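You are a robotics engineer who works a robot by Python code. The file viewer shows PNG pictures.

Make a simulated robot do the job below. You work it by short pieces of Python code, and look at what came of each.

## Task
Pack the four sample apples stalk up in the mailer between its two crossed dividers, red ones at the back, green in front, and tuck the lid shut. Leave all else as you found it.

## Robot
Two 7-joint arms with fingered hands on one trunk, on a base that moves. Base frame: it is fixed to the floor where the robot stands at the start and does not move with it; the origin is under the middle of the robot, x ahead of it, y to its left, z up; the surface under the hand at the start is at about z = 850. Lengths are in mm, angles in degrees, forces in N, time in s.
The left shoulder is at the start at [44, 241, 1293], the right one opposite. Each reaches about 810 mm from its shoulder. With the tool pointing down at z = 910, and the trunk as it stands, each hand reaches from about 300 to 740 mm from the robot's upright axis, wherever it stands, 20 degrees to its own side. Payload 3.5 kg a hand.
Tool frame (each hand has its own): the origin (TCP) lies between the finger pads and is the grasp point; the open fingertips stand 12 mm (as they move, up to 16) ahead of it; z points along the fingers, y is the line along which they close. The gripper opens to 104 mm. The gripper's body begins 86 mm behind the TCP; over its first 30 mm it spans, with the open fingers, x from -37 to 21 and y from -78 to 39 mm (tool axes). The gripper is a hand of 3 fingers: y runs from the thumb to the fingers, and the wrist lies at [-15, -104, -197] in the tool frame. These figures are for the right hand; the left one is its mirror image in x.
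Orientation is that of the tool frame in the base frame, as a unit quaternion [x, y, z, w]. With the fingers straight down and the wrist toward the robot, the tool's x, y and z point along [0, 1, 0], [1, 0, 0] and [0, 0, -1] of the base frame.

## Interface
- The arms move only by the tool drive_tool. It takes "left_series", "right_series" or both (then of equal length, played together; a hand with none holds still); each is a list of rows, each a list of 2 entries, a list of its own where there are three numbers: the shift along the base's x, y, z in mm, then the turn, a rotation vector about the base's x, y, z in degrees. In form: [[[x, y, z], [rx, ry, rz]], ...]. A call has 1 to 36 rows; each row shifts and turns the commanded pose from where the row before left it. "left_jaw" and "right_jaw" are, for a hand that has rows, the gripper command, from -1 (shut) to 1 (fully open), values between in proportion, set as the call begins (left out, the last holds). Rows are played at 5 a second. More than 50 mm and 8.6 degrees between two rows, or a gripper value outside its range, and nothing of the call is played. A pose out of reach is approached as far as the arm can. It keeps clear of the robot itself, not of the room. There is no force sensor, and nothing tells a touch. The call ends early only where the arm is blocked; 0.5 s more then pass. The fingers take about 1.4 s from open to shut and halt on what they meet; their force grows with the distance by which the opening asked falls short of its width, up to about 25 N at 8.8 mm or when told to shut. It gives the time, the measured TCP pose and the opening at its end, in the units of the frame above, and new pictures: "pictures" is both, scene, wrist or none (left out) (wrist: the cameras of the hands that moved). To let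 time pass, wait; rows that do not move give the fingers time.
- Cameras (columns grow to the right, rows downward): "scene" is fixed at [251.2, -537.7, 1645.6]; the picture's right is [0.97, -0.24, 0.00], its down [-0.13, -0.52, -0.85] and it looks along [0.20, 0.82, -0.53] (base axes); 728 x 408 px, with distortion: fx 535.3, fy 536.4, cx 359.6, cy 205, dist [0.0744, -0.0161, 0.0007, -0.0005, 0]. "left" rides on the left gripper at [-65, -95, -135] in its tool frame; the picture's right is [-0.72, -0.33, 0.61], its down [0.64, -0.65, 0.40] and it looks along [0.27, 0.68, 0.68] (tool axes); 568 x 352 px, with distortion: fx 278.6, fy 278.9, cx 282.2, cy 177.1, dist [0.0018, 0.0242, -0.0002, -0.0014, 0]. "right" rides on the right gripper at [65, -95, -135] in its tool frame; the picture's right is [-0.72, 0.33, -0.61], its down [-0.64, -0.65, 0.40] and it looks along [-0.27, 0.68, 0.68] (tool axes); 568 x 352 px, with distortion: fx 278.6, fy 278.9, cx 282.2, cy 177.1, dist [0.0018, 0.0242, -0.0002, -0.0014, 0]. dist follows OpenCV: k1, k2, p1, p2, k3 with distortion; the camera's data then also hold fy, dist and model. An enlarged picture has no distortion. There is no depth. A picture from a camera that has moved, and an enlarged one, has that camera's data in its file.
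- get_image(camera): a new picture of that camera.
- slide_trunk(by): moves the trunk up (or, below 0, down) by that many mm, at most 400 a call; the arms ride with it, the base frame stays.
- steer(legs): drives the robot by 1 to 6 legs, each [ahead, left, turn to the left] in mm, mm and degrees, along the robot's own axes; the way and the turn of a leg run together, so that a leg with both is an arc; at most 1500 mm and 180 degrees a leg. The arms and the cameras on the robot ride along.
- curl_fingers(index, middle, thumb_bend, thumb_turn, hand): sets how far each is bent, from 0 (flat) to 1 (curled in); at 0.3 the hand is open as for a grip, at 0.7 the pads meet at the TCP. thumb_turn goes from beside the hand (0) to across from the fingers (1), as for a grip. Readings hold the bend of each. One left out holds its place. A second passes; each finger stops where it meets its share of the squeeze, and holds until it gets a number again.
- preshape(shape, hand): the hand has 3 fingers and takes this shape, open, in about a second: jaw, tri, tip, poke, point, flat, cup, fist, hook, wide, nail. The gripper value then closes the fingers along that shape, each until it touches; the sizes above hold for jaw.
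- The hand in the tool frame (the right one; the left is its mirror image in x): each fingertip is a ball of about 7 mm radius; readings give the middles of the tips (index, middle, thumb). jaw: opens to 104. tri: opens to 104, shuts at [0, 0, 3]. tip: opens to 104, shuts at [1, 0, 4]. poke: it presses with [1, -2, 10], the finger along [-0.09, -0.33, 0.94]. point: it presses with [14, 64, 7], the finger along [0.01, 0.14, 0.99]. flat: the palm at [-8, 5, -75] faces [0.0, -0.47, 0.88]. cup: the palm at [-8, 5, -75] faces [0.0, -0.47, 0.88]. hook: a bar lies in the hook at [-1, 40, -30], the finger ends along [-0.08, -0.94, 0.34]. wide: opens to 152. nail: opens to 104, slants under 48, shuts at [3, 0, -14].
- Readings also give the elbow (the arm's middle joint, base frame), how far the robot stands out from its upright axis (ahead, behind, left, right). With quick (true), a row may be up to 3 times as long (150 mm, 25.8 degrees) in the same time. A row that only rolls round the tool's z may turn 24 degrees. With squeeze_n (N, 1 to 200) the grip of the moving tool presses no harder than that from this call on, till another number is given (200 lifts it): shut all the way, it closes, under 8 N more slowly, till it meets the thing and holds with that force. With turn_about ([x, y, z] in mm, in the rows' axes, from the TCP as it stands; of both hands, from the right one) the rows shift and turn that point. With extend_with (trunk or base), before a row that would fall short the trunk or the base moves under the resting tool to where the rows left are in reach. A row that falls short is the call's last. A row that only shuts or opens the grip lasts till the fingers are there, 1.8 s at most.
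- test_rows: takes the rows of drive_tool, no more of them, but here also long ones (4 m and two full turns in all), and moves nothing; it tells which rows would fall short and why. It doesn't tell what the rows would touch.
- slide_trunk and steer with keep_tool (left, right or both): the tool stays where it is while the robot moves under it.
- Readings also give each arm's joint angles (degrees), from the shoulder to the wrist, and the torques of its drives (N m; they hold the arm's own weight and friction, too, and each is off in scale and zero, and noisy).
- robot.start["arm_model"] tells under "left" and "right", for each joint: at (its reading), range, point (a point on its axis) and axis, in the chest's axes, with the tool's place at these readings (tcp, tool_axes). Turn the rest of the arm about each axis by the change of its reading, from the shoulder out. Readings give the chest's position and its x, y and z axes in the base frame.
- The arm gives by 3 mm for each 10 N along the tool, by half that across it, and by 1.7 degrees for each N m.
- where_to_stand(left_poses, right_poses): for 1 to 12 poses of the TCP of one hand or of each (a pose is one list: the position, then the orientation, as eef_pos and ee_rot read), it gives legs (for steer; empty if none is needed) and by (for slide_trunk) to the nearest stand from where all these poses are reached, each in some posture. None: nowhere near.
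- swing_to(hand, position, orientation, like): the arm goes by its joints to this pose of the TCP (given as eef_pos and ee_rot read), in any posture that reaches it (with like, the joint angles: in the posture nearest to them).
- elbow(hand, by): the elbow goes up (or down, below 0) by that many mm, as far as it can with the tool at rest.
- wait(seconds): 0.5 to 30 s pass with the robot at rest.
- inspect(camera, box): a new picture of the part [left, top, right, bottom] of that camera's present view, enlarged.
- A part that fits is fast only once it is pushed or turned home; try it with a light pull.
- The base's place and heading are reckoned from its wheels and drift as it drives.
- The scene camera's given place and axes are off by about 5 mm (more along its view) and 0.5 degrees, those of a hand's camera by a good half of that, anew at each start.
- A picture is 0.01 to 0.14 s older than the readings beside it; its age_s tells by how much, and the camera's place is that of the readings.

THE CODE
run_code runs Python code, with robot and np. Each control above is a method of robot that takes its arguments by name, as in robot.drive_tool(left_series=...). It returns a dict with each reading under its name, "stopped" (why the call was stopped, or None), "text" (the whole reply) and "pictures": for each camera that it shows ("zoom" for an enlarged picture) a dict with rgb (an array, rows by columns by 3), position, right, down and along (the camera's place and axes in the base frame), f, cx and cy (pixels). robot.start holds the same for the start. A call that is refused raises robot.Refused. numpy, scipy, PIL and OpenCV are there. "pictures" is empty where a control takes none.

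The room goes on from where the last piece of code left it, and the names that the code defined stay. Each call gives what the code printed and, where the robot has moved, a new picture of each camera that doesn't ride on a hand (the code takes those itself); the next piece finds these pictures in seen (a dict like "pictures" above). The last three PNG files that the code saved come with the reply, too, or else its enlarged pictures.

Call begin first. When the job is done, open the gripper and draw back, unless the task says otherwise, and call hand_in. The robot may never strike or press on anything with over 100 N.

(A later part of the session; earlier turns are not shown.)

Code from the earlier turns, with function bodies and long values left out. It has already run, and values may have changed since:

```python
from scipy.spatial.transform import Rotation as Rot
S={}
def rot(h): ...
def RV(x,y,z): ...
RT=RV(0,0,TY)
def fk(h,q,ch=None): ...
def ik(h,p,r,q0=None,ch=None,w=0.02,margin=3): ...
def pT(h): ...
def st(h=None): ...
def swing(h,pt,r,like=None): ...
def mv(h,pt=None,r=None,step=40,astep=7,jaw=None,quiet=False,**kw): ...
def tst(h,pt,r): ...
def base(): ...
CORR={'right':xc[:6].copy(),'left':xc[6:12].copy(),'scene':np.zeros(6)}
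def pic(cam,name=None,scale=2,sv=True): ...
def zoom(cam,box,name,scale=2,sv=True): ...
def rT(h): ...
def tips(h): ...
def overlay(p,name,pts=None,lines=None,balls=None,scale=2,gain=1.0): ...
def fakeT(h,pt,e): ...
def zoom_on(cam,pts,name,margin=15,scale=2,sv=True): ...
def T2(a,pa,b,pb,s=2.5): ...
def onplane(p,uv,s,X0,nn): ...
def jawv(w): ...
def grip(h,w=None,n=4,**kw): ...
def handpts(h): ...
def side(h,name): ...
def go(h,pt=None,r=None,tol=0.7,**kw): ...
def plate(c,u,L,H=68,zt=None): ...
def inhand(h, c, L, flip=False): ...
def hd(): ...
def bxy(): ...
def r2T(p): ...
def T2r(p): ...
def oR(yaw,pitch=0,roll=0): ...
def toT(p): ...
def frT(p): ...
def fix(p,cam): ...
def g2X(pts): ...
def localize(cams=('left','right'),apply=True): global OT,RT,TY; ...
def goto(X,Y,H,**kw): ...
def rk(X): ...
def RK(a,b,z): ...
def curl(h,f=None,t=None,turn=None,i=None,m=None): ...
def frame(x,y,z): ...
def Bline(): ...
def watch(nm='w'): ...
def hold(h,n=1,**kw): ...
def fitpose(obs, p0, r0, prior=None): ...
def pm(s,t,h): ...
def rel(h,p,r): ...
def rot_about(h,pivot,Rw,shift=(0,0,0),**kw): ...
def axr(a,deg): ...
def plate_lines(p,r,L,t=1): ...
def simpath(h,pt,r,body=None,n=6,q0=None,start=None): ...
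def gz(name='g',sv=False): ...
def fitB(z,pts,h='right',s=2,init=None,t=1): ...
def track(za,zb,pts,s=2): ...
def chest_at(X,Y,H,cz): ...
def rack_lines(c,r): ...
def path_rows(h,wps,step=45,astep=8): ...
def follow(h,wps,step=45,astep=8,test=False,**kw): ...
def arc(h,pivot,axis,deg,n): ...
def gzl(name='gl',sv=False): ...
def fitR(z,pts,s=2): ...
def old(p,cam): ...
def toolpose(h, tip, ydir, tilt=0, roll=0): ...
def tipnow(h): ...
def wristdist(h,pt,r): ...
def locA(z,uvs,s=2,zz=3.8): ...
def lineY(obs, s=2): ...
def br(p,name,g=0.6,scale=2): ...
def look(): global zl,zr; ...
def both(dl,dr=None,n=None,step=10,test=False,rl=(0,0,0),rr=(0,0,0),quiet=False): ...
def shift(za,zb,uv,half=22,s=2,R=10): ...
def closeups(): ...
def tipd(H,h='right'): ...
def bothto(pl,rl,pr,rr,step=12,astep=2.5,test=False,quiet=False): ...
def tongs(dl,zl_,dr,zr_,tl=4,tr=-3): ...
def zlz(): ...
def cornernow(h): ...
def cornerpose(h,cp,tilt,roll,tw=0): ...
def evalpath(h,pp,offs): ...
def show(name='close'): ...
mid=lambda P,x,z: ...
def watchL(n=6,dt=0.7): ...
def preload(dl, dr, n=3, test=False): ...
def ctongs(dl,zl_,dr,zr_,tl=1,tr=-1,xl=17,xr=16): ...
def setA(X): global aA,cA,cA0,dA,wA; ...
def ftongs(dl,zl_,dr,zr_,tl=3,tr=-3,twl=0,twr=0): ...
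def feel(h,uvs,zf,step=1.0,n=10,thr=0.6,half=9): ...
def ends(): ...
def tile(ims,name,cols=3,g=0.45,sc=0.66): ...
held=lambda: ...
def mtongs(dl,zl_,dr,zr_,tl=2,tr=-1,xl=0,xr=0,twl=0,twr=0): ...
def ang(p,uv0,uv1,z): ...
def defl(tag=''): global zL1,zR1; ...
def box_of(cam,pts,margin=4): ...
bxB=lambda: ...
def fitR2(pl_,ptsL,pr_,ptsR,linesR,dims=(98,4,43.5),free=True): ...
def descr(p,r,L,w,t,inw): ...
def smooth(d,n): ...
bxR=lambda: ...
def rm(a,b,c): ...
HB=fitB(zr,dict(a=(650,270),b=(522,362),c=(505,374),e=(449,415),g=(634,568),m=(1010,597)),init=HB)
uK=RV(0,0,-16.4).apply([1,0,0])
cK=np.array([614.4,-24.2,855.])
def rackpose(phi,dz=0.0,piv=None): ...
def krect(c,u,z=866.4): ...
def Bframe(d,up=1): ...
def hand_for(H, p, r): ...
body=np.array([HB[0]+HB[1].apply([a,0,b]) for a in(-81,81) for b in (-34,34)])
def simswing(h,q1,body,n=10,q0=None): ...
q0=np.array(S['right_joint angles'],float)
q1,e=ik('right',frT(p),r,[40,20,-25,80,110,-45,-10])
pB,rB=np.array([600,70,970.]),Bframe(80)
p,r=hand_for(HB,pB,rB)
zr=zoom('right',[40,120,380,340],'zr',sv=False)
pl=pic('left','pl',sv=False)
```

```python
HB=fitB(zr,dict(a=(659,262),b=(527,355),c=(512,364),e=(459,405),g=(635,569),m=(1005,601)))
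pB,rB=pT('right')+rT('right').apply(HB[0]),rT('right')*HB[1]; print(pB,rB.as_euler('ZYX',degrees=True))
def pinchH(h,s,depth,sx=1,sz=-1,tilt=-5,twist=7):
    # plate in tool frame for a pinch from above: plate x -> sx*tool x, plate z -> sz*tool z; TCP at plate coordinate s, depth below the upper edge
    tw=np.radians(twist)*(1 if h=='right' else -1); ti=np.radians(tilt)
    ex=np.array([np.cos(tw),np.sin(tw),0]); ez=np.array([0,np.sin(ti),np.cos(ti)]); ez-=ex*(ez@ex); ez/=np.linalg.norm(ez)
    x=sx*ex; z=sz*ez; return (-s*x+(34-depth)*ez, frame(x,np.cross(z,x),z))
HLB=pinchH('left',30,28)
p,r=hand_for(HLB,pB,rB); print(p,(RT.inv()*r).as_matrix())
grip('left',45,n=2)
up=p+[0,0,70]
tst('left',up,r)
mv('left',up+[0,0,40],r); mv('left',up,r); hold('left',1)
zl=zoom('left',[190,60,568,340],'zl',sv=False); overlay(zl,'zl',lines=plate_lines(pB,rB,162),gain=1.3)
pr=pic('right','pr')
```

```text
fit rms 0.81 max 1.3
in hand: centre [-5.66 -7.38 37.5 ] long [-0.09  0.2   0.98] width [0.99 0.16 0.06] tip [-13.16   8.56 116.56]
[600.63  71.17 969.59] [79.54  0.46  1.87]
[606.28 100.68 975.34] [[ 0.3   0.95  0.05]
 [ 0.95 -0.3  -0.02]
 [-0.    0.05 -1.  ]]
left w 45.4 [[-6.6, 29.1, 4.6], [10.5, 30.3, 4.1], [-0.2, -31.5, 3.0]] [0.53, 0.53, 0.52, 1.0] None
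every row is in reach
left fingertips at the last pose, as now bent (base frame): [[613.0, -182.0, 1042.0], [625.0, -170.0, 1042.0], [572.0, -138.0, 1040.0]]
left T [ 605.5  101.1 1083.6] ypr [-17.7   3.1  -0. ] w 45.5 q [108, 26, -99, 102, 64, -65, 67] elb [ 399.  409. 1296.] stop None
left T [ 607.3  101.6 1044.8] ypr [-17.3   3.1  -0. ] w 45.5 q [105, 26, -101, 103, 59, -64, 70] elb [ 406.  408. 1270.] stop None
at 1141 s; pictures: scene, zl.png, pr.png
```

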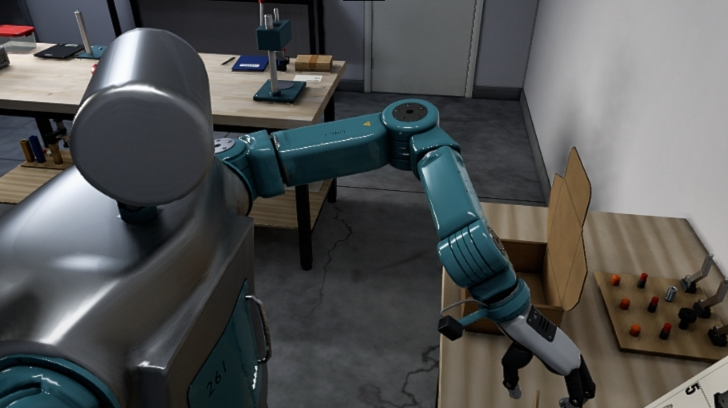

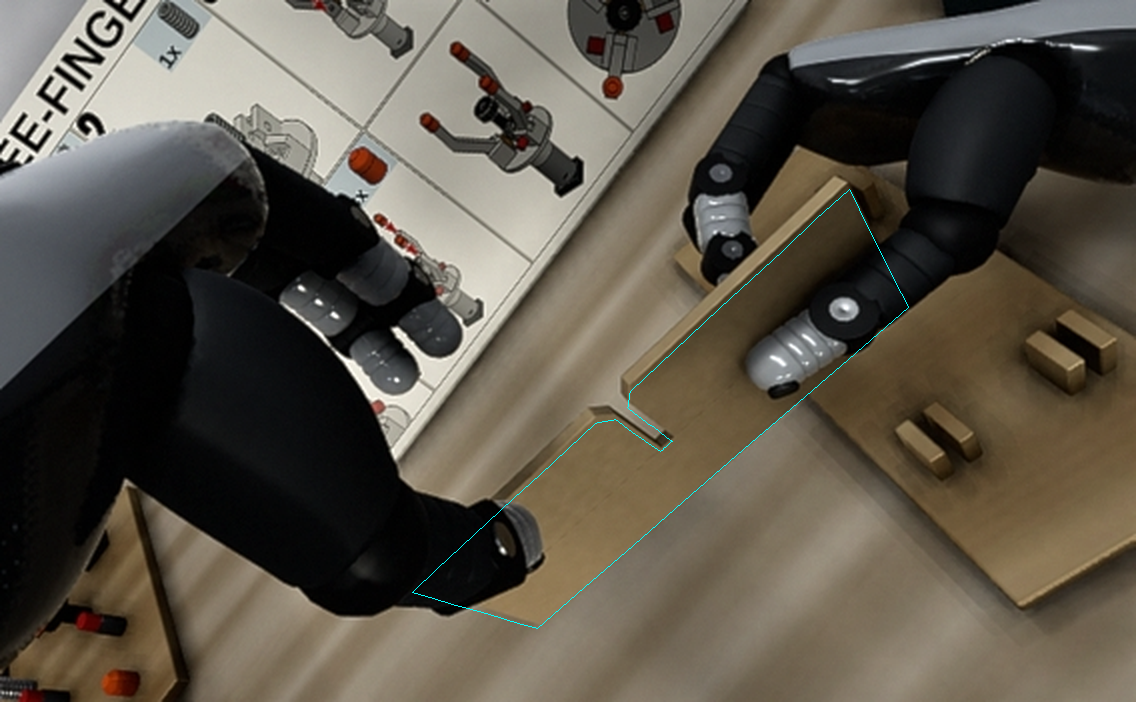

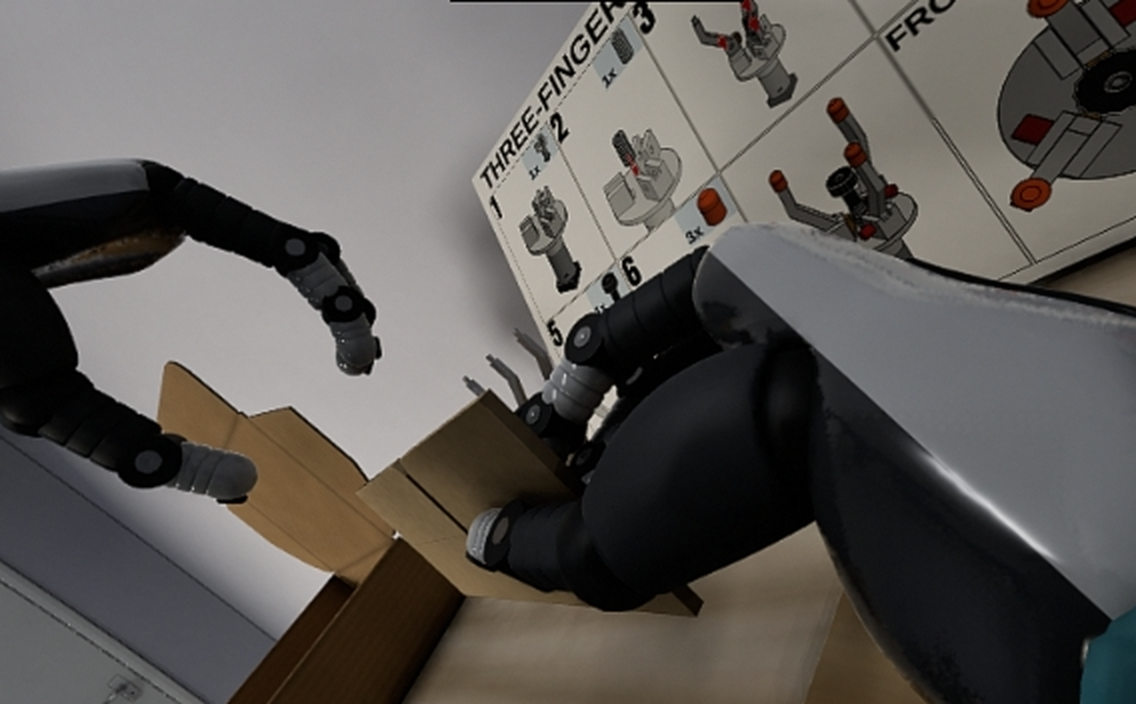

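```python
p,r=hand_for(HLB,pB,rB)
mv('left',p,r,step=12); grip('left',14,n=3); st('left')
print(rB.inv().apply(tips('left')-pB))
zl=zoom('left',[190,60,568,340],'zl',sv=False); overlay(zl,'zl',lines=plate_lines(pB,rB,162),gain=1.3)
zr=zoom('right',[40,120,380,340],'zr',sv=False); br(zr,'zr')
```

```text
left T [606.8  99.2 975.7] ypr [-17.3   3.1  -0. ] w 45.5 q [98, 25, -105, 101, 50, -60, 75] elb [ 406.  404. 1237.] stop None
left w 14.7 [[-6.2, 13.3, 4.3], [11.6, 13.7, 3.7], [0.6, -14.6, 3.1]] [0.65, 0.64, 0.64, 1.0] None
left T [606.7  99.1 975.8] ypr [-17.3   3.1  -0. ] w 14.7 q [98, 25, -105, 101, 50, -60, 75] elb [ 406.  404. 1237.] stop None
[[ 20.83 -13.47   3.26]
 [ 38.45 -15.92   4.09]
 [ 30.89  13.43   2.13]]
at 1144 s; pictures: scene, zl.png, zr.png
```

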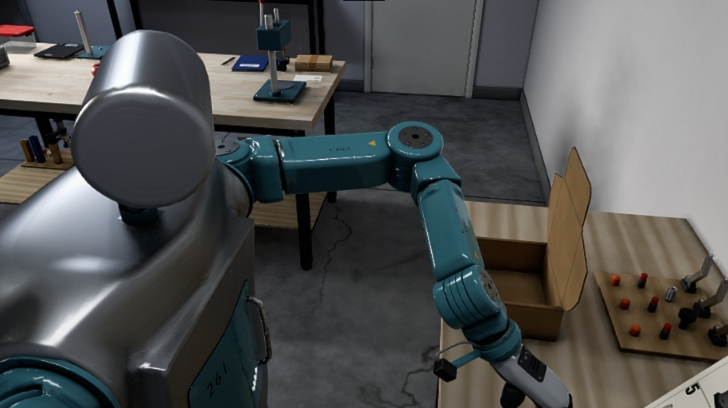

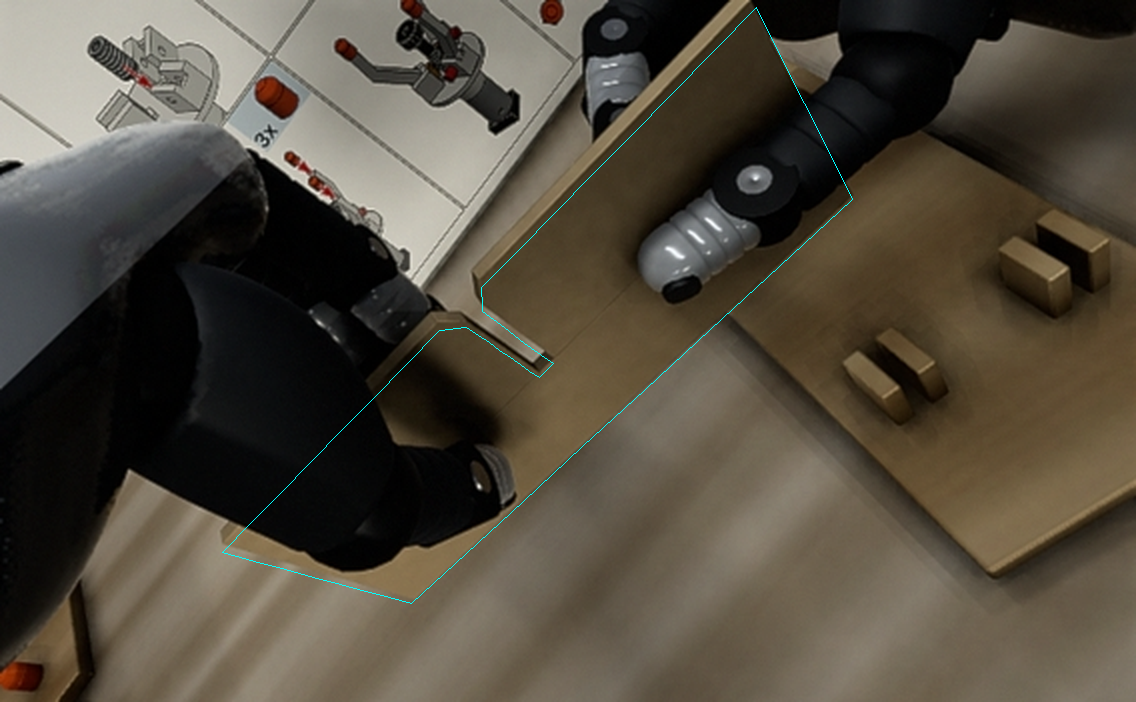

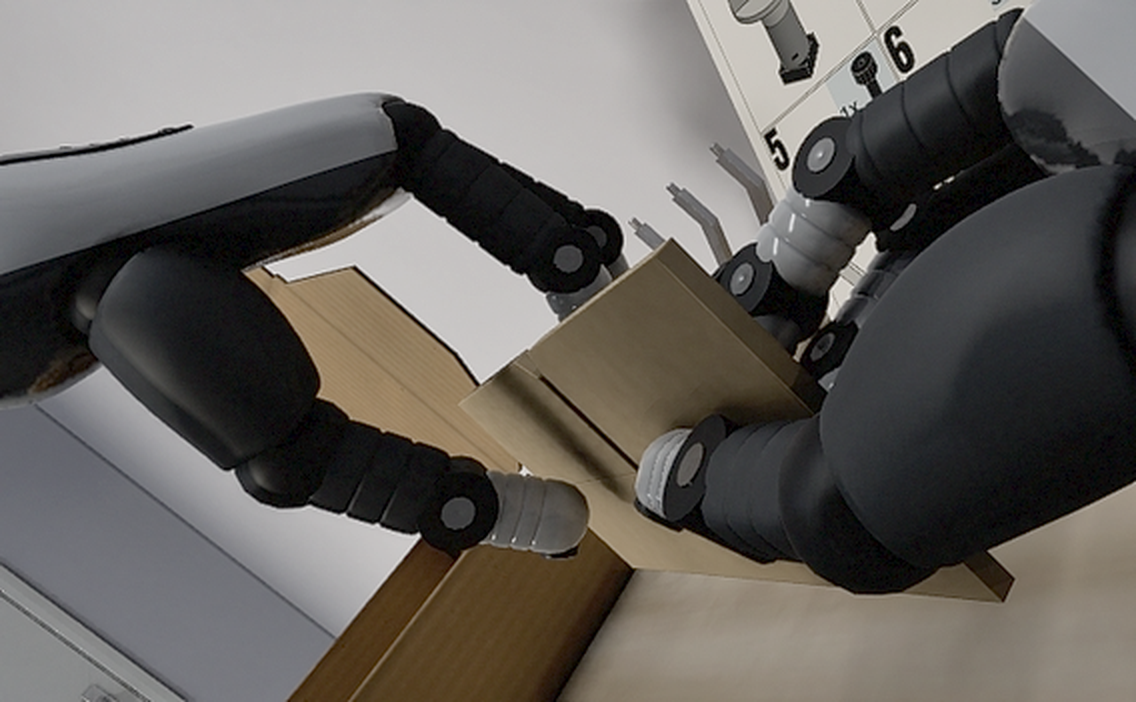

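```python
grip('left',None,n=4,squeeze_n=7)
za=zoom('left',[190,60,568,340],'za',sv=False); br(za,'za')
print(S['right_bend'],S['right_fingertips'])
curl('right',f=0.5,t=0.45)
hold('left',2); print(S['left_gripper_width'],S['left_fingertips'])
zl=zoom('left',[190,60,568,340],'zl',sv=False); overlay(zl,'zl',lines=plate_lines(pB,rB,162),gain=1.3)
```

```text
left w 0.0 [[-5.6, 5.9, 5.3], [11.7, 5.2, 5.0], [-0.3, -9.5, 2.8]] [0.68, 0.71, 0.68, 1.0] None
[0.78, 0.84, 0.61, 1.0] [[3.4, -9.6, -8.3], [-10.0, -15.8, -24.4], [1.6, -22.9, 4.3]]
right curl {'index': 0.5, 'middle': 0.5, 'thumb_bend': 0.45} [[11.1, 15.4, 3.1], [-10.0, 4.7, -4.5], [-2.7, -44.0, 2.7]] [0.65, 0.73, 0.48, 1.0]
0.0 [[-5.9, 4.3, 4.5], [11.7, 5.2, 5.0], [-0.3, -9.5, 2.8]]
at 1148 s; pictures: scene, za.png, zl.png
```

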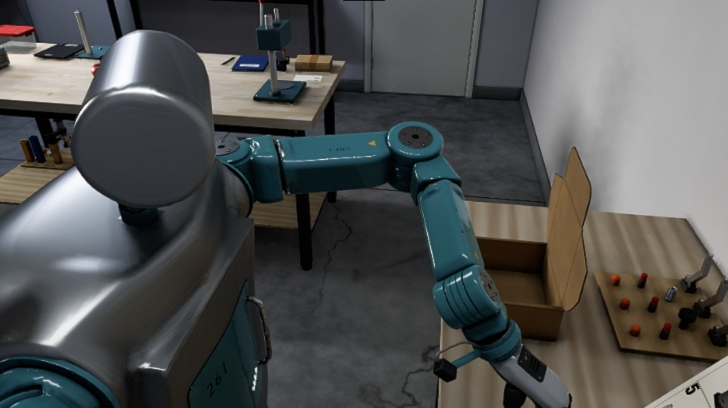

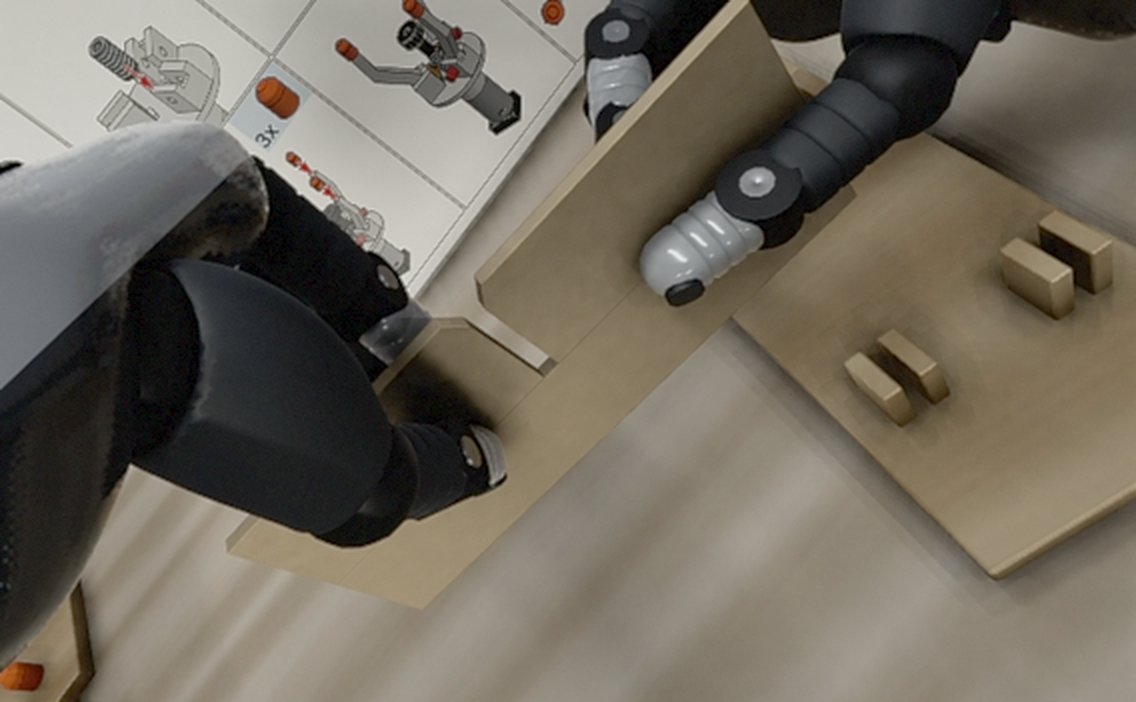

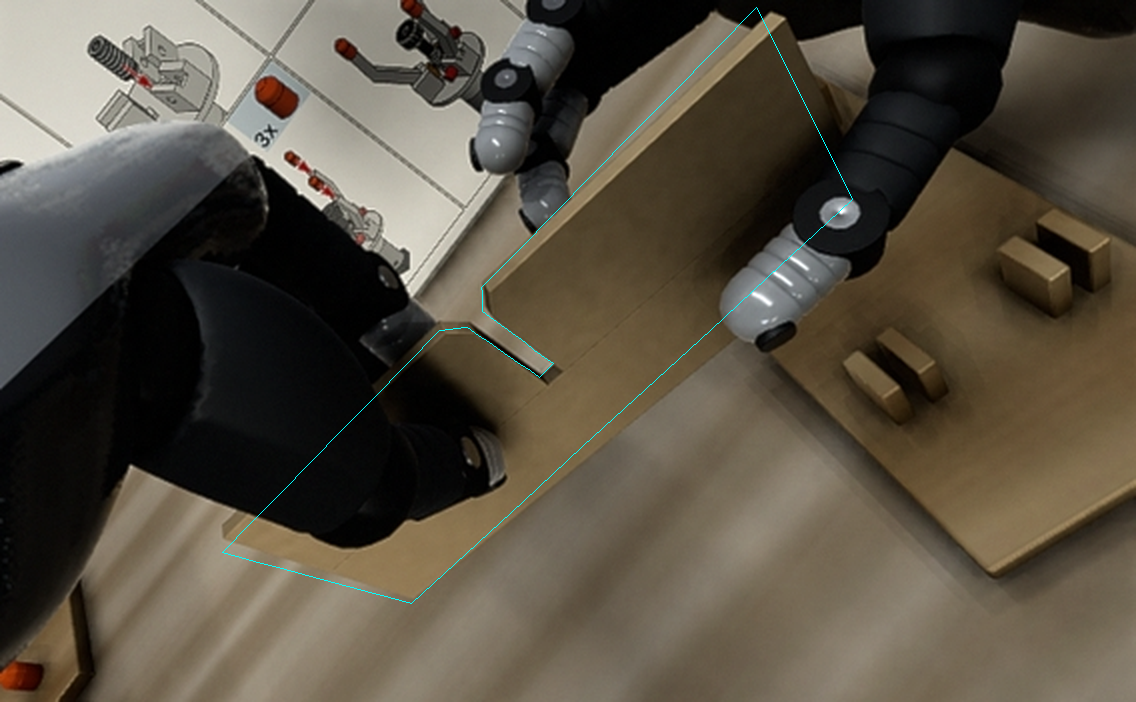

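```python
grip('right',70,n=3)
mv('left',pT('left')+rB.apply([85,0,0]),rot('left'),step=15)
mv('right',pT('right')+[-20,-50,130],rot('right'),step=30)
pn=bxy()+RV(0,0,hd()).apply([520,-200,0]); pn[2]=1130
q1,e=ik('right',frT(pn),oR(20,10),[90,50,-80,110,60,-60,30]); print(q1,e)
hb=np.array([[x,y,z] for x in (-28,24) for y in (-68,74) for z in (-100,11)]+[[65,-95,-135]])
simswing('right',q1,hb)
zl=zoom('left',[190,60,568,340],'zl',sv=False); br(zl,'zl')
```

```text
right w 69.5 [[6.0, 42.5, 4.0], [-11.1, 42.7, 3.8], [-0.4, -42.6, 3.6]] [0.43, 0.43, 0.44, 0.99] None
left T [621.2 182.8 975.4] ypr [-17.4   3.2  -0.1] w 0.0 q [98, 38, -106, 103, 51, -53, 66] elb [ 381.  465. 1238.] stop None
right T [ 589.7  -18.7 1103.4] ypr [ 1.1  6.6 93.6] w 69.5 q [49, 50, -60, 102, 13, 13, 135] elb [ 275. -391. 1089.] stop None
[ 94.72  57.75 -74.26 118.    65.41 -67.39  43.28] 0.0018213754041639034
[49, 50, -60, 102, 13, 13, 135] tcp [ 589.  -18. 1104.] elb [ 277. -393. 1090.] body [ 491. -159. 1063.] [ 668.   -4. 1150.]
[54, 51, -61, 104, 18, 5, 126] tcp [ 610.  -21. 1115.] elb [ 286. -396. 1104.] body [ 497. -146. 1075.] [ 689.   -5. 1169.]
[58, 52, -63, 105, 23, -3, 117] tcp [ 628.  -26. 1123.] elb [ 293. -398. 1119.] body [ 502. -137. 1079.] [ 707.   -3. 1187.]
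[63, 52, -64, 107, 29, -11, 107] tcp [ 640.  -33. 1129.] elb [ 299. -401. 1134.] body [ 506. -144. 1080.] [ 719.   -5. 1203.]
[67, 53, -66, 108, 34, -19, 98] tcp [ 647.  -41. 1132.] elb [ 304. -403. 1149.] body [ 508. -149. 1081.] [ 726.  -11. 1220.]
[72, 54, -67, 110, 39, -27, 89] tcp [ 650.  -51. 1133.] elb [ 308. -406. 1164.] body [ 507. -152. 1081.] [ 728.  -21. 1234.]
[76, 55, -68, 112, 44, -35, 80] tcp [ 647.  -63. 1132.] elb [ 310. -408. 1180.] body [ 504. -152. 1082.] [ 725.  -36. 1244.]
[81, 55, -70, 113, 50, -43, 71] tcp [ 639.  -77. 1131.] elb [ 311. -411. 1195.] body [ 496. -157. 1084.] [ 717.  -48. 1249.]
[86, 56, -71, 115, 55, -51, 62] tcp [ 625.  -94. 1129.] elb [ 310. -413. 1210.] body [ 486. -168. 1088.] [ 704.  -58. 1250.]
[90, 57, -73, 116, 60, -59, 52] tcp [ 608. -113. 1129.] elb [ 309. -416. 1225.] body [ 471. -178. 1096.] [ 687.  -70. 1247.]
[95, 58, -74, 118, 65, -67, 43] tcp [ 586. -134. 1130.] elb [ 306. -418. 1239.] body [ 453. -190. 1107.] [ 666.  -86. 1246.]
at 1152 s; pictures: scene, zl.png
```

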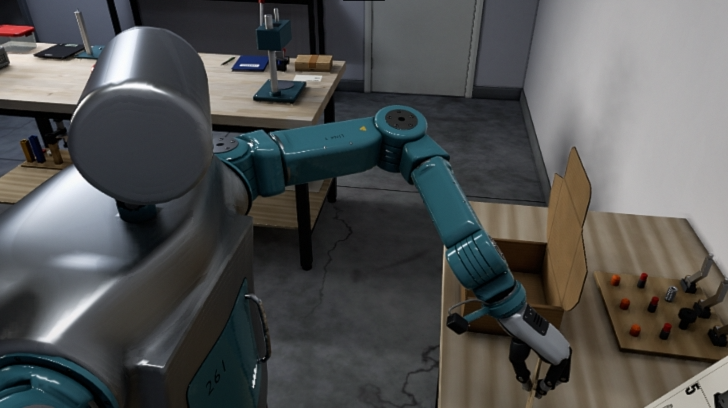

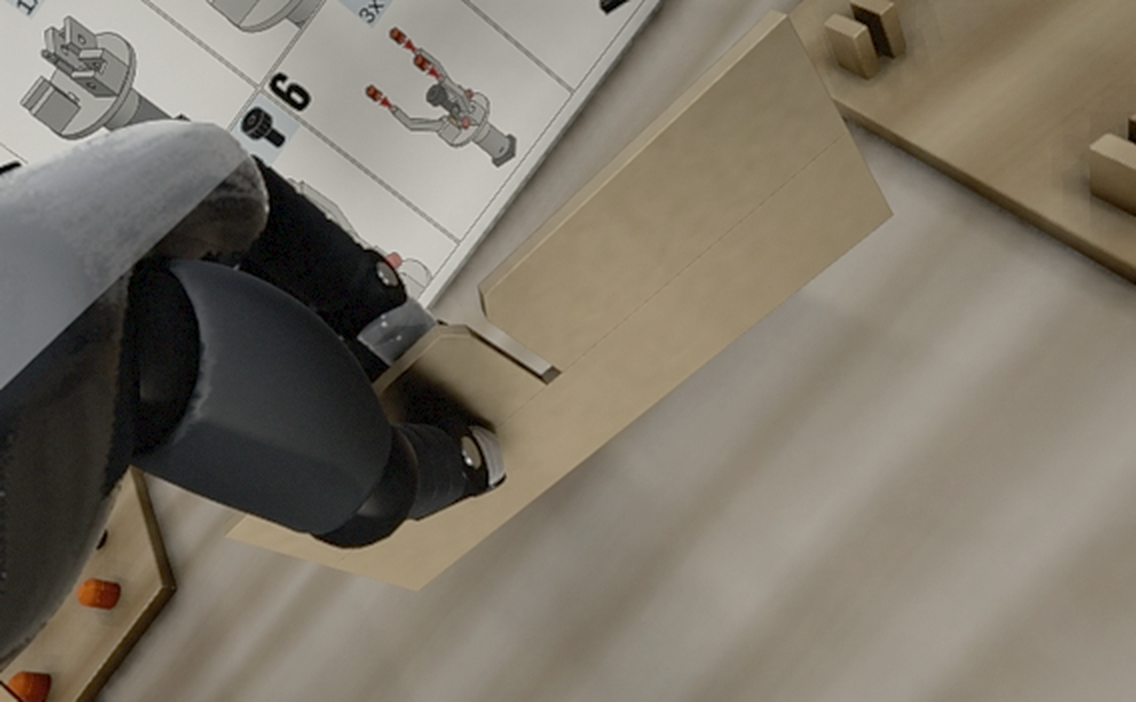

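```python
HLB=fitB(zl,dict(a=(785,22),b=(484,293),c=(443,335),d=(549,384),k=(563,374),e=(226,538),g=(417,590),m=(893,213),n=(844,136)),h='left',init=HLB)
swing('right',pn,oR(20,10),like=q1)
sK=np.cross([0,0,1.],uK); print(sK)
pB=cK+24.5*sK; pB[2]=866.4+34
rB=Bframe(-16.4)
p,r=hand_for(HLB,pB+[0,0,45],rB); print(p)
simpath('left',p,r,body=np.array([HLB[0]+HLB[1].apply([a,0,b]) for a in(-81,81) for b in (-34,34)]))
tst('left',p,r)
```

```text
fit rms 1.12 max 2.1
in hand: centre [-29.28  -0.08   8.92] long [ 1.   -0.03  0.03] width [ 0.03  0.12 -0.99] tip [51.65 -2.53 11.46]
right T [ 585.9 -132.9 1129.5] ypr [20.5 10.2 -0.2] w 69.6 q [93, 58, -72, 118, 65, -68, 43] elb [ 306. -417. 1231.] stop None
[ 0.28  0.96 -0.  ]
[649.17  -8.67 955.28]
[99, 35, -107, 98, 60, -41, 47] 0.0 elb [ 387.  453. 1236.] wr [ 535.  227. 1162.] body [567.  56. 926.] [ 654.  195. 1000.]
[96, 31, -104, 89, 77, -35, 19] 0.0 elb [ 397.  434. 1225.] wr [ 561.  218. 1157.] body [550.  42. 923.] [670. 155. 997.]
[89, 25, -95, 78, 95, -40, -14] 0.0 elb [ 406.  407. 1197.] wr [ 592.  203. 1152.] body [538.  34. 920.] [682. 112. 993.]
[84, 16, -86, 63, 107, -50, -42] 0.0 elb [ 415.  361. 1174.] wr [ 626.  180. 1147.] body [532.  29. 917.] [691.  68. 989.]
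[83, 2, -80, 37, 114, -64, -69] 0.0 elb [ 419.  285. 1171.] wr [ 662.  149. 1143.] body [534.  22. 914.] [697.  26. 984.]
[85, -13, -78, 11, 118, -76, -92] 24.2 elb [ 406.  208. 1186.] wr [ 668.  118. 1143.] body [544. -24. 911.] [699.  22. 979.]
left hand would fall short: row 11, 12 (row 11: the arm is stretched; short by 5.0 mm and 2.0 degrees; the last pose is in reach with the trunk moved by -100.0 mm; with extend_with the robot looks for a place from which the rows are in reach)
left fingertips at the last pose, as now bent (base frame): [[581.0, -276.0, 952.0], [594.0, -288.0, 953.0], [595.0, -269.0, 951.0]]
at 1154 s; pictures: scene
```

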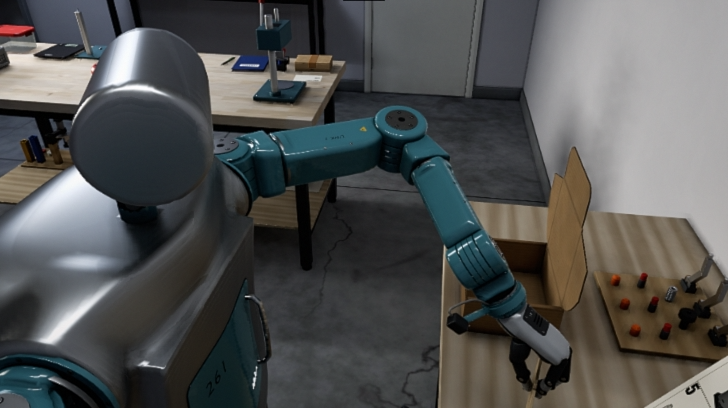

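```python
ch=chest_at(120,25,-8,1235)
for dz in (45,0):
    p,r=hand_for(HLB,pB+[0,0,dz],rB); q,e=ik('left',frT(p),r,[84,26,-86,63,110,-55,-70],ch); print(q.round(),e)
mv('left',pT('left')+[-40,0,15],rot('left'),step=20)
goto(120,25,-8); st()
p,r=hand_for(HLB,pB+[0,0,45],rB)
tst('left',p,r)
```

```text
[ 82.  24. -84.  67. 117. -63. -68.] 0.0009526325769454783
[ 78.  22. -84.  63. 116. -61. -73.] 0.0008129509699027209
left T [581.2 184.4 990.8] ypr [-17.2   3.3   0. ] w 0.0 q [101, 41, -106, 114, 49, -58, 71] elb [ 367.  483. 1246.] stop None
base T [117.47  22.05] -8.091449841968043 out [589.0, 240.0, 486.0, 550.0] chest z 1234.7
left T [648.8  70.  989. ] ypr [-25.4   3.   -0. ] w 0.0 q [101, 41, -106, 114, 50, -58, 71] elb [ 479.  396. 1247.] stop None
right T [ 608.5 -244.7 1129.1] ypr [12.1 10.   0.1] w 69.6 q [93, 58, -72, 118, 65, -68, 43] elb [ 290. -487. 1233.] stop None
every row is in reach
left fingertips at the last pose, as now bent (base frame): [[580.0, -277.0, 952.0], [593.0, -289.0, 953.0], [594.0, -270.0, 952.0]]
at 1157 s; pictures: scene
```

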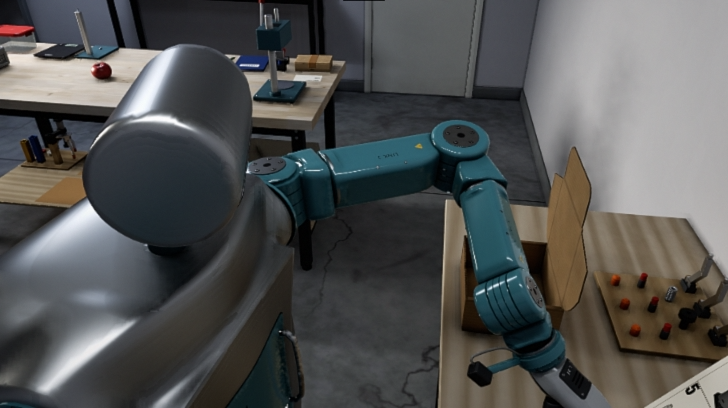

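```python
p,r=hand_for(HLB,pB+[0,0,40],rB)
mv('left',p,r,step=20,astep=6); hold('left',2)
def now(h,H): return pT(h)+rT(h).apply(H[0]),rT(h)*H[1]
def blocks(c,u,z=887.4):
    s=np.cross([0,0,1.],u); L=[]
    for a in (-50,50):
        for b in (-24.5,24.5):
            for sg in (-1,1):
                L.append([np.array([c[0],c[1],z])+(a+i*7)*u+(b+sg*j)*s for i,j in ((-1,2.5),(1,2.5),(1,8),(-1,8),(-1,2.5))])
    return L
zl=zoom('left',[190,60,568,340],'zl',sv=False); overlay(zl,'zl',lines=plate_lines(*now('left',HLB),162)+blocks(cK,uK)+[krect(cK,uK)],gain=1.3)
zr=zoom_on('right',np.array(krect(cK,uK))[:4].tolist()+[list(pB+[0,0,80])],'zr'); overlay(zr,'zr',lines=plate_lines(*now('left',HLB),162)+blocks(cK,uK)+[krect(cK,uK)],gain=1.3)
```

```text
left T [647.8  -7.2 951.6] ypr [-108.4    6.8    1.6] w 0.0 q [85, 24, -91, 67, 123, -60, -71] elb [ 504.  309. 1180.] stop None
at 1161 s; pictures: scene, zl.png, zr.png
```

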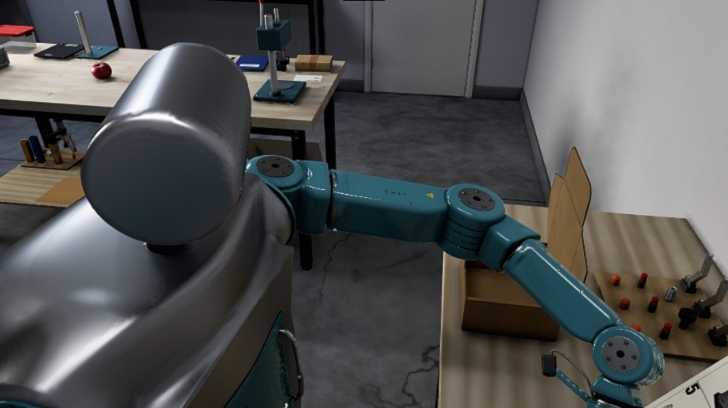

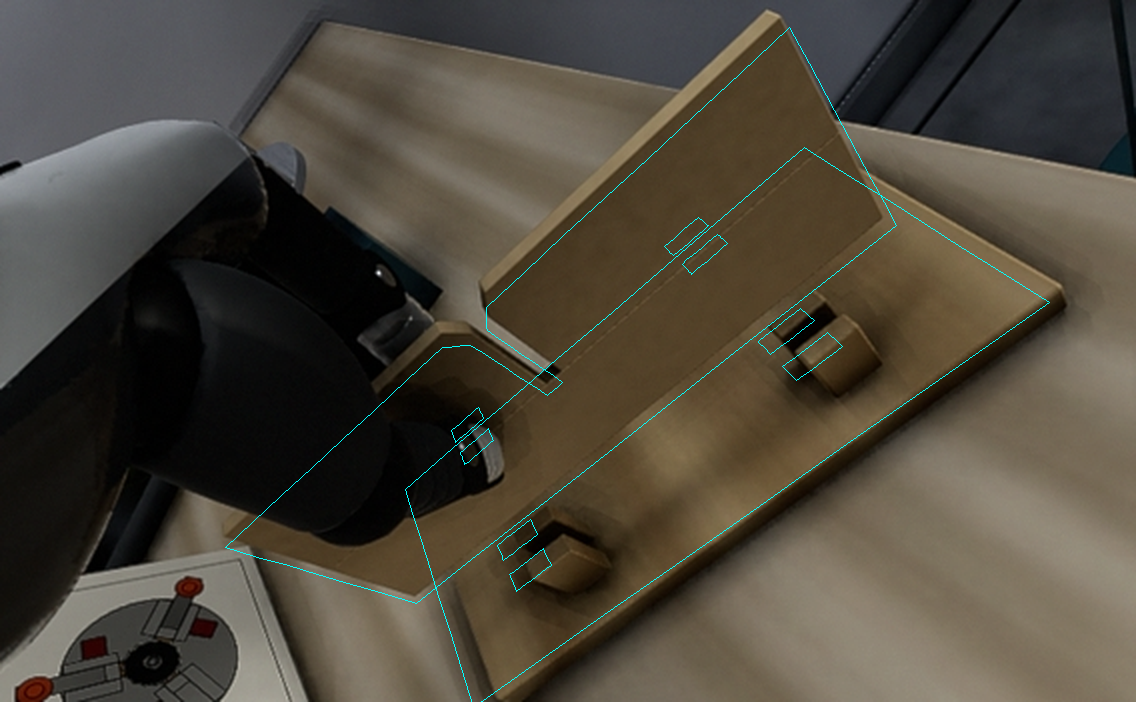

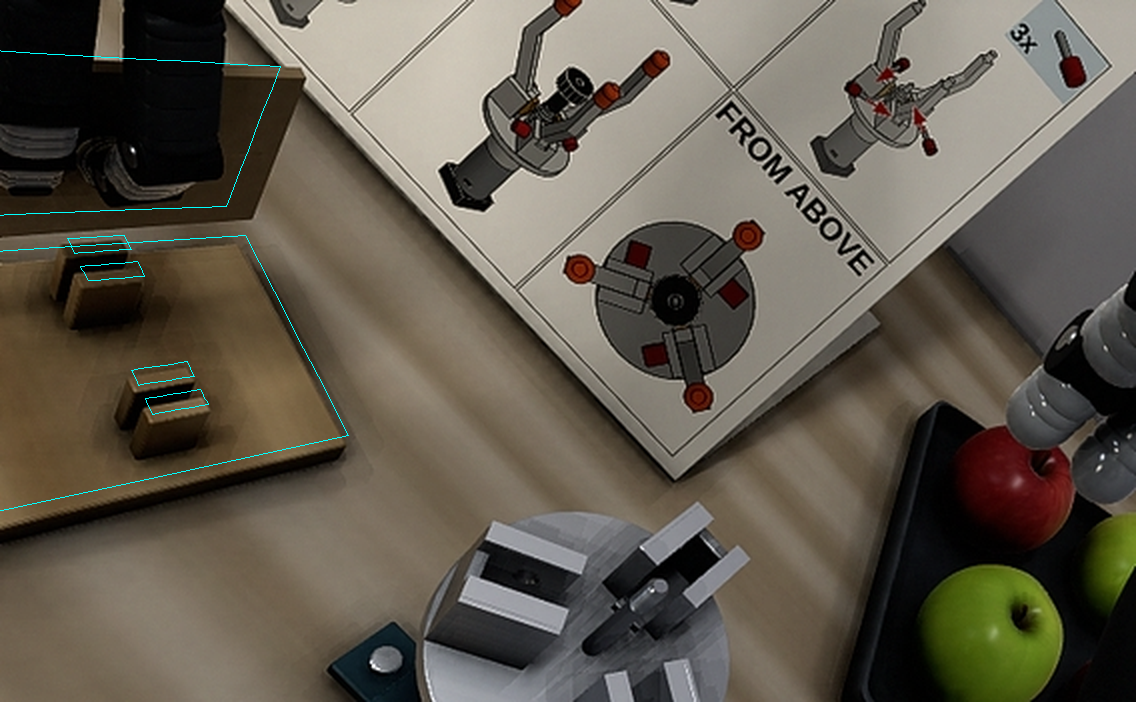

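```python
st('left')
zl=zoom('left',[190,60,568,340],'zl',sv=False); st('left'); overlay(zl,'zl',lines=plate_lines(*now('left',HLB),162),gain=1.6)
z2=zoom('left',[330,140,560,300],'z2',sv=False); br(z2,'z2')
```

```text
left T [647.9  -7.  951.6] ypr [-108.2    6.6    1.7] w 0.0 q [85, 24, -91, 67, 123, -59, -71] elb [ 503.  309. 1180.] stop None
left T [647.9  -7.  951.6] ypr [-108.2    6.6    1.7] w 0.0 q [85, 24, -91, 67, 123, -59, -71] elb [ 503.  309. 1180.] stop None
at 1161 s; pictures: zl.png, z2.png
```

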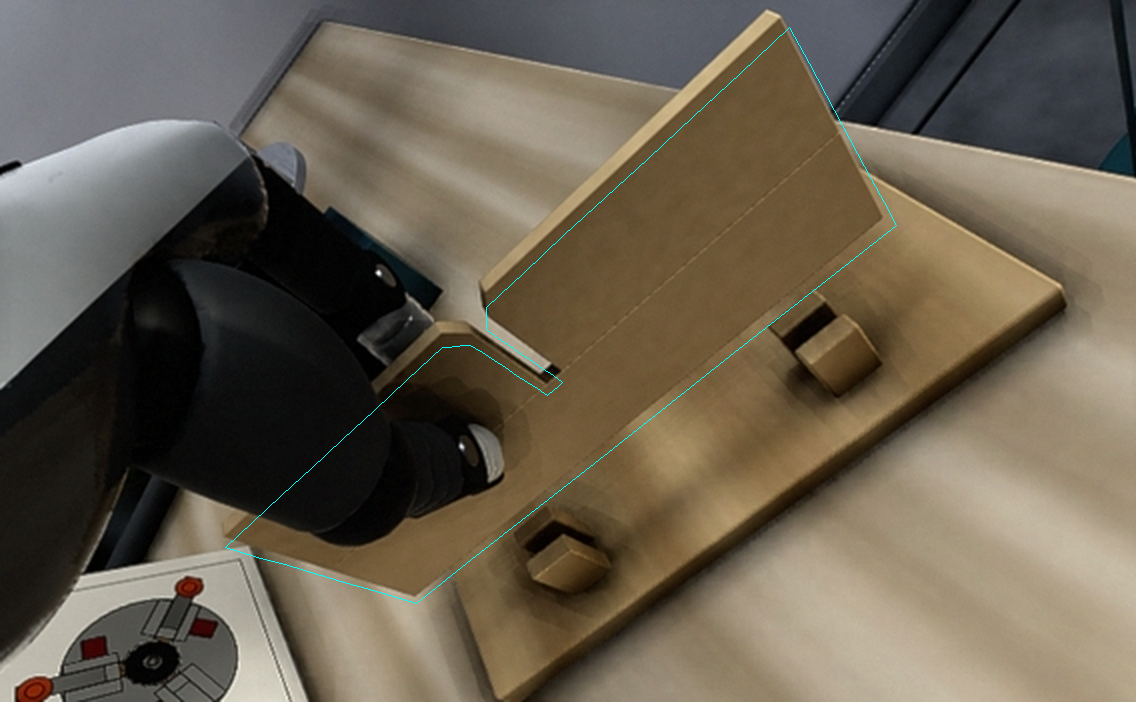

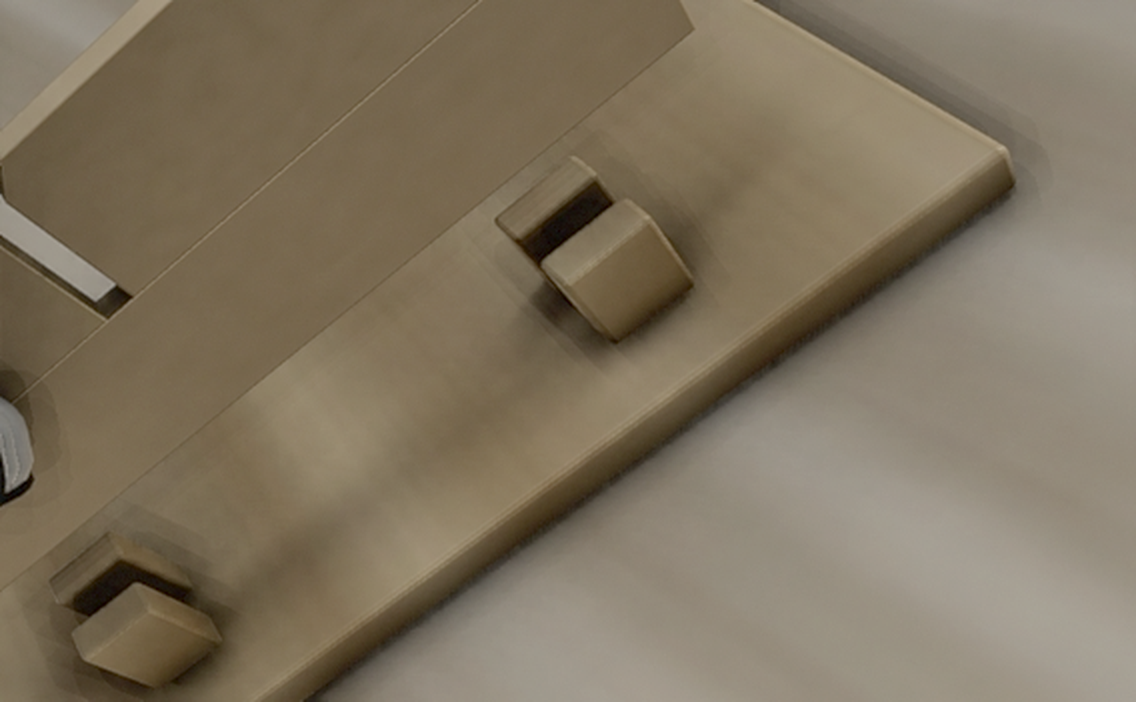

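```python
HLB=fitB(zl,dict(a=(781,19),b=(484,291),c=(443,333),d=(548,383),k=(562,373),e=(224,535),g=(414,597),m=(884,217),n=(839,134)),h='left',init=HLB)
obs=[(z2,np.array(m,float),uv,2) for m,uv in [((-57,32.5,0),(694,284)),((-43,32.5,0),(617,343)),((43,32.5,0),(222,641)),((57,32.5,0),(153,688)),((-57,32.5,21),(647,215)),((-43,32.5,21),(562,284)),((43,32.5,21),(145,606)),((57,32.5,21),(75,654)),((-98.5,43.8,0),(1005,150)),((-98.5,43.8,-11.4),(1015,184))]]
obs.append((zl,np.array([98.5,43.8,0]),(500,699),2))
pK,rK=fitpose(obs,[cK[0],cK[1],866.4],RV(0,0,-16.4),prior=[0,0,0,3,3,0]); print(pK,rK.as_euler('ZYX',degrees=True))
uK2=rK.apply([1,0,0]); uK2[2]=0
print(now('left',HLB)[0],now('left',HLB)[1].as_euler('ZYX',degrees=True))
yK=rK.as_euler('ZYX',degrees=True)[0]
pB=pK+rK.apply([0,24.5,34]); rB=Bframe(yK)
p,r=hand_for(HLB,pB+[0,0,24],rB)
mv('left',p,r,step=6,astep=2); hold('left',2); print(rB.inv().apply(now('left',HLB)[0]-pB))
zl=zoom('left',[190,60,568,340],'zl',sv=False); overlay(zl,'zl',lines=plate_lines(*now('left',HLB),162)+blocks(pK,uK2,pK[2]+21),gain=1.6)
z2=zoom('left',[330,140,560,300],'z2',sv=False); br(z2,'z2')
```

```text
fit rms 0.62 max 1.3
in hand: centre [-30.04   3.26   9.66] long [ 1.   -0.05  0.01] width [ 0.02  0.13 -0.99] tip [50.86 -0.58 10.61]
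fit rms 2.38 max 5.6
[608.68 -24.83 862.24] [-15.81   0.18   1.26]
[618.29  -1.88 941.51] [-15.4   -0.69   0.83]
left T [644.5  -9.1 929.9] ypr [-108.6    7.4    1.5] w 0.0 q [82, 23, -90, 65, 123, -59, -74] elb [ 500.  303. 1165.] stop None
[ 0.14 -1.84 23.18]
at 1163 s; pictures: scene, zl.png, z2.png
```

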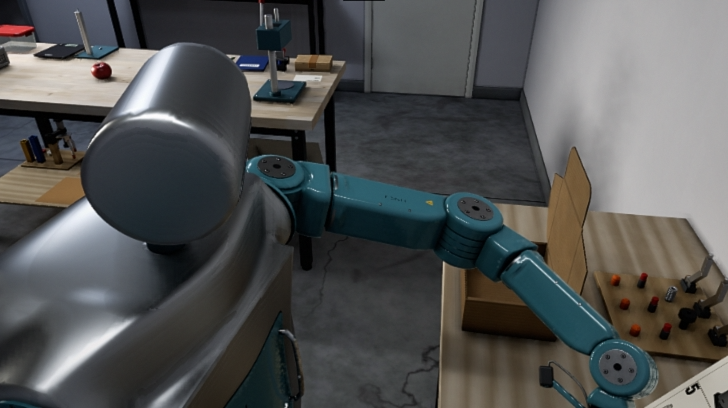

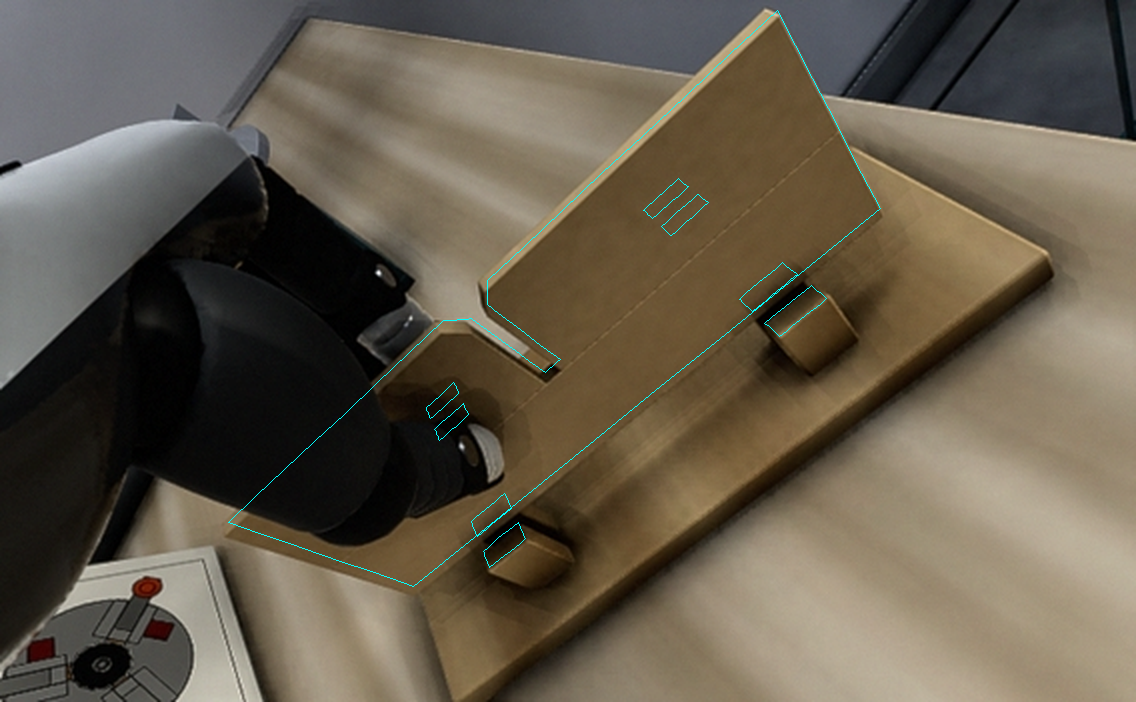

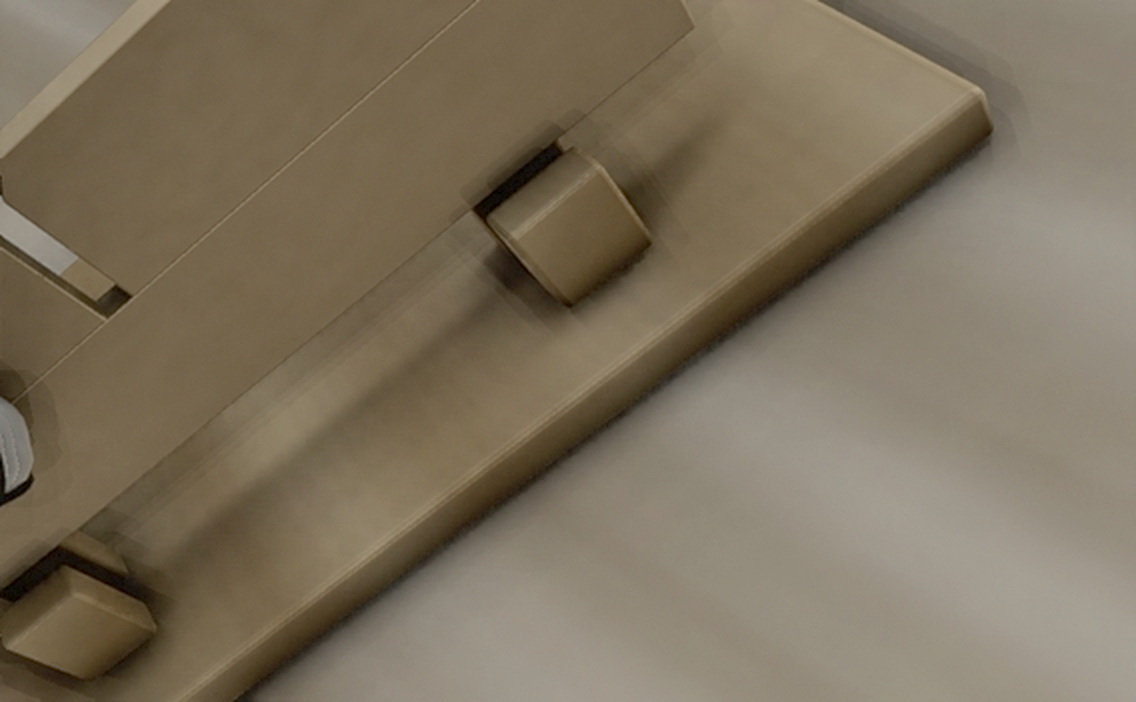

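```python
print(CORR)
def camrel(p,h):
    M=Rot.from_matrix(np.array([p['right'],p['down'],p['along']]).T)
    return rT(h).inv().apply(p['position']-pT(h)),(rT(h).inv()*M).as_rotvec(degrees=True)
print(camrel(zl,'left'),camrel(z2,'left'))
r=robot.inspect(camera='left',box=[190,60,568,340]); print(r.keys()); print(r['text'][:600])
for i in range(4):
    hold('left',1); p=pic('left',sv=False); print(pT('left'),p['position'],camrel(p,'left'))
```

```text
{'right': array([ 2.53, -1.98,  8.38, -0.1 ,  0.2 , -0.15]), 'left': array([-0.22, -2.47,  2.03, -0.57, -0.25, -0.31]), 'scene': array([0., 0., 0., 0., 0., 0.])}
(array([ -65.19,  -92.43, -133.53]), array([ -39.24,  -47.53, -134.95])) (array([ -65.19,  -92.43, -133.53]), array([ -39.24,  -47.53, -134.95]))
dict_keys(['stopped', 'text', '1.26 times; it has an f, cx and cy of its own', 'pictures'])
1.26 times; it has an f, cx and cy of its own
[644.67  -8.95 930.  ] [ 614.21  115.95 1048.63] (array([ -65.2 ,  -92.44, -133.43]), array([ -39.26,  -47.52, -134.95]))
[644.76  -8.91 930.  ] [ 614.17  116.04 1048.63] (array([ -65.34,  -92.45, -133.44]), array([ -39.27,  -47.51, -134.96]))
[644.76  -8.91 930.  ] [ 614.17  116.04 1048.63] (array([ -65.34,  -92.45, -133.44]), array([ -39.26,  -47.52, -134.96]))
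[644.76  -8.91 930.  ] [ 614.17  116.04 1048.63] (array([ -65.34,  -92.45, -133.44]), array([ -39.26,  -47.52, -134.96]))
at 1164 s; pictures: scene, 1696_zoom.png
```

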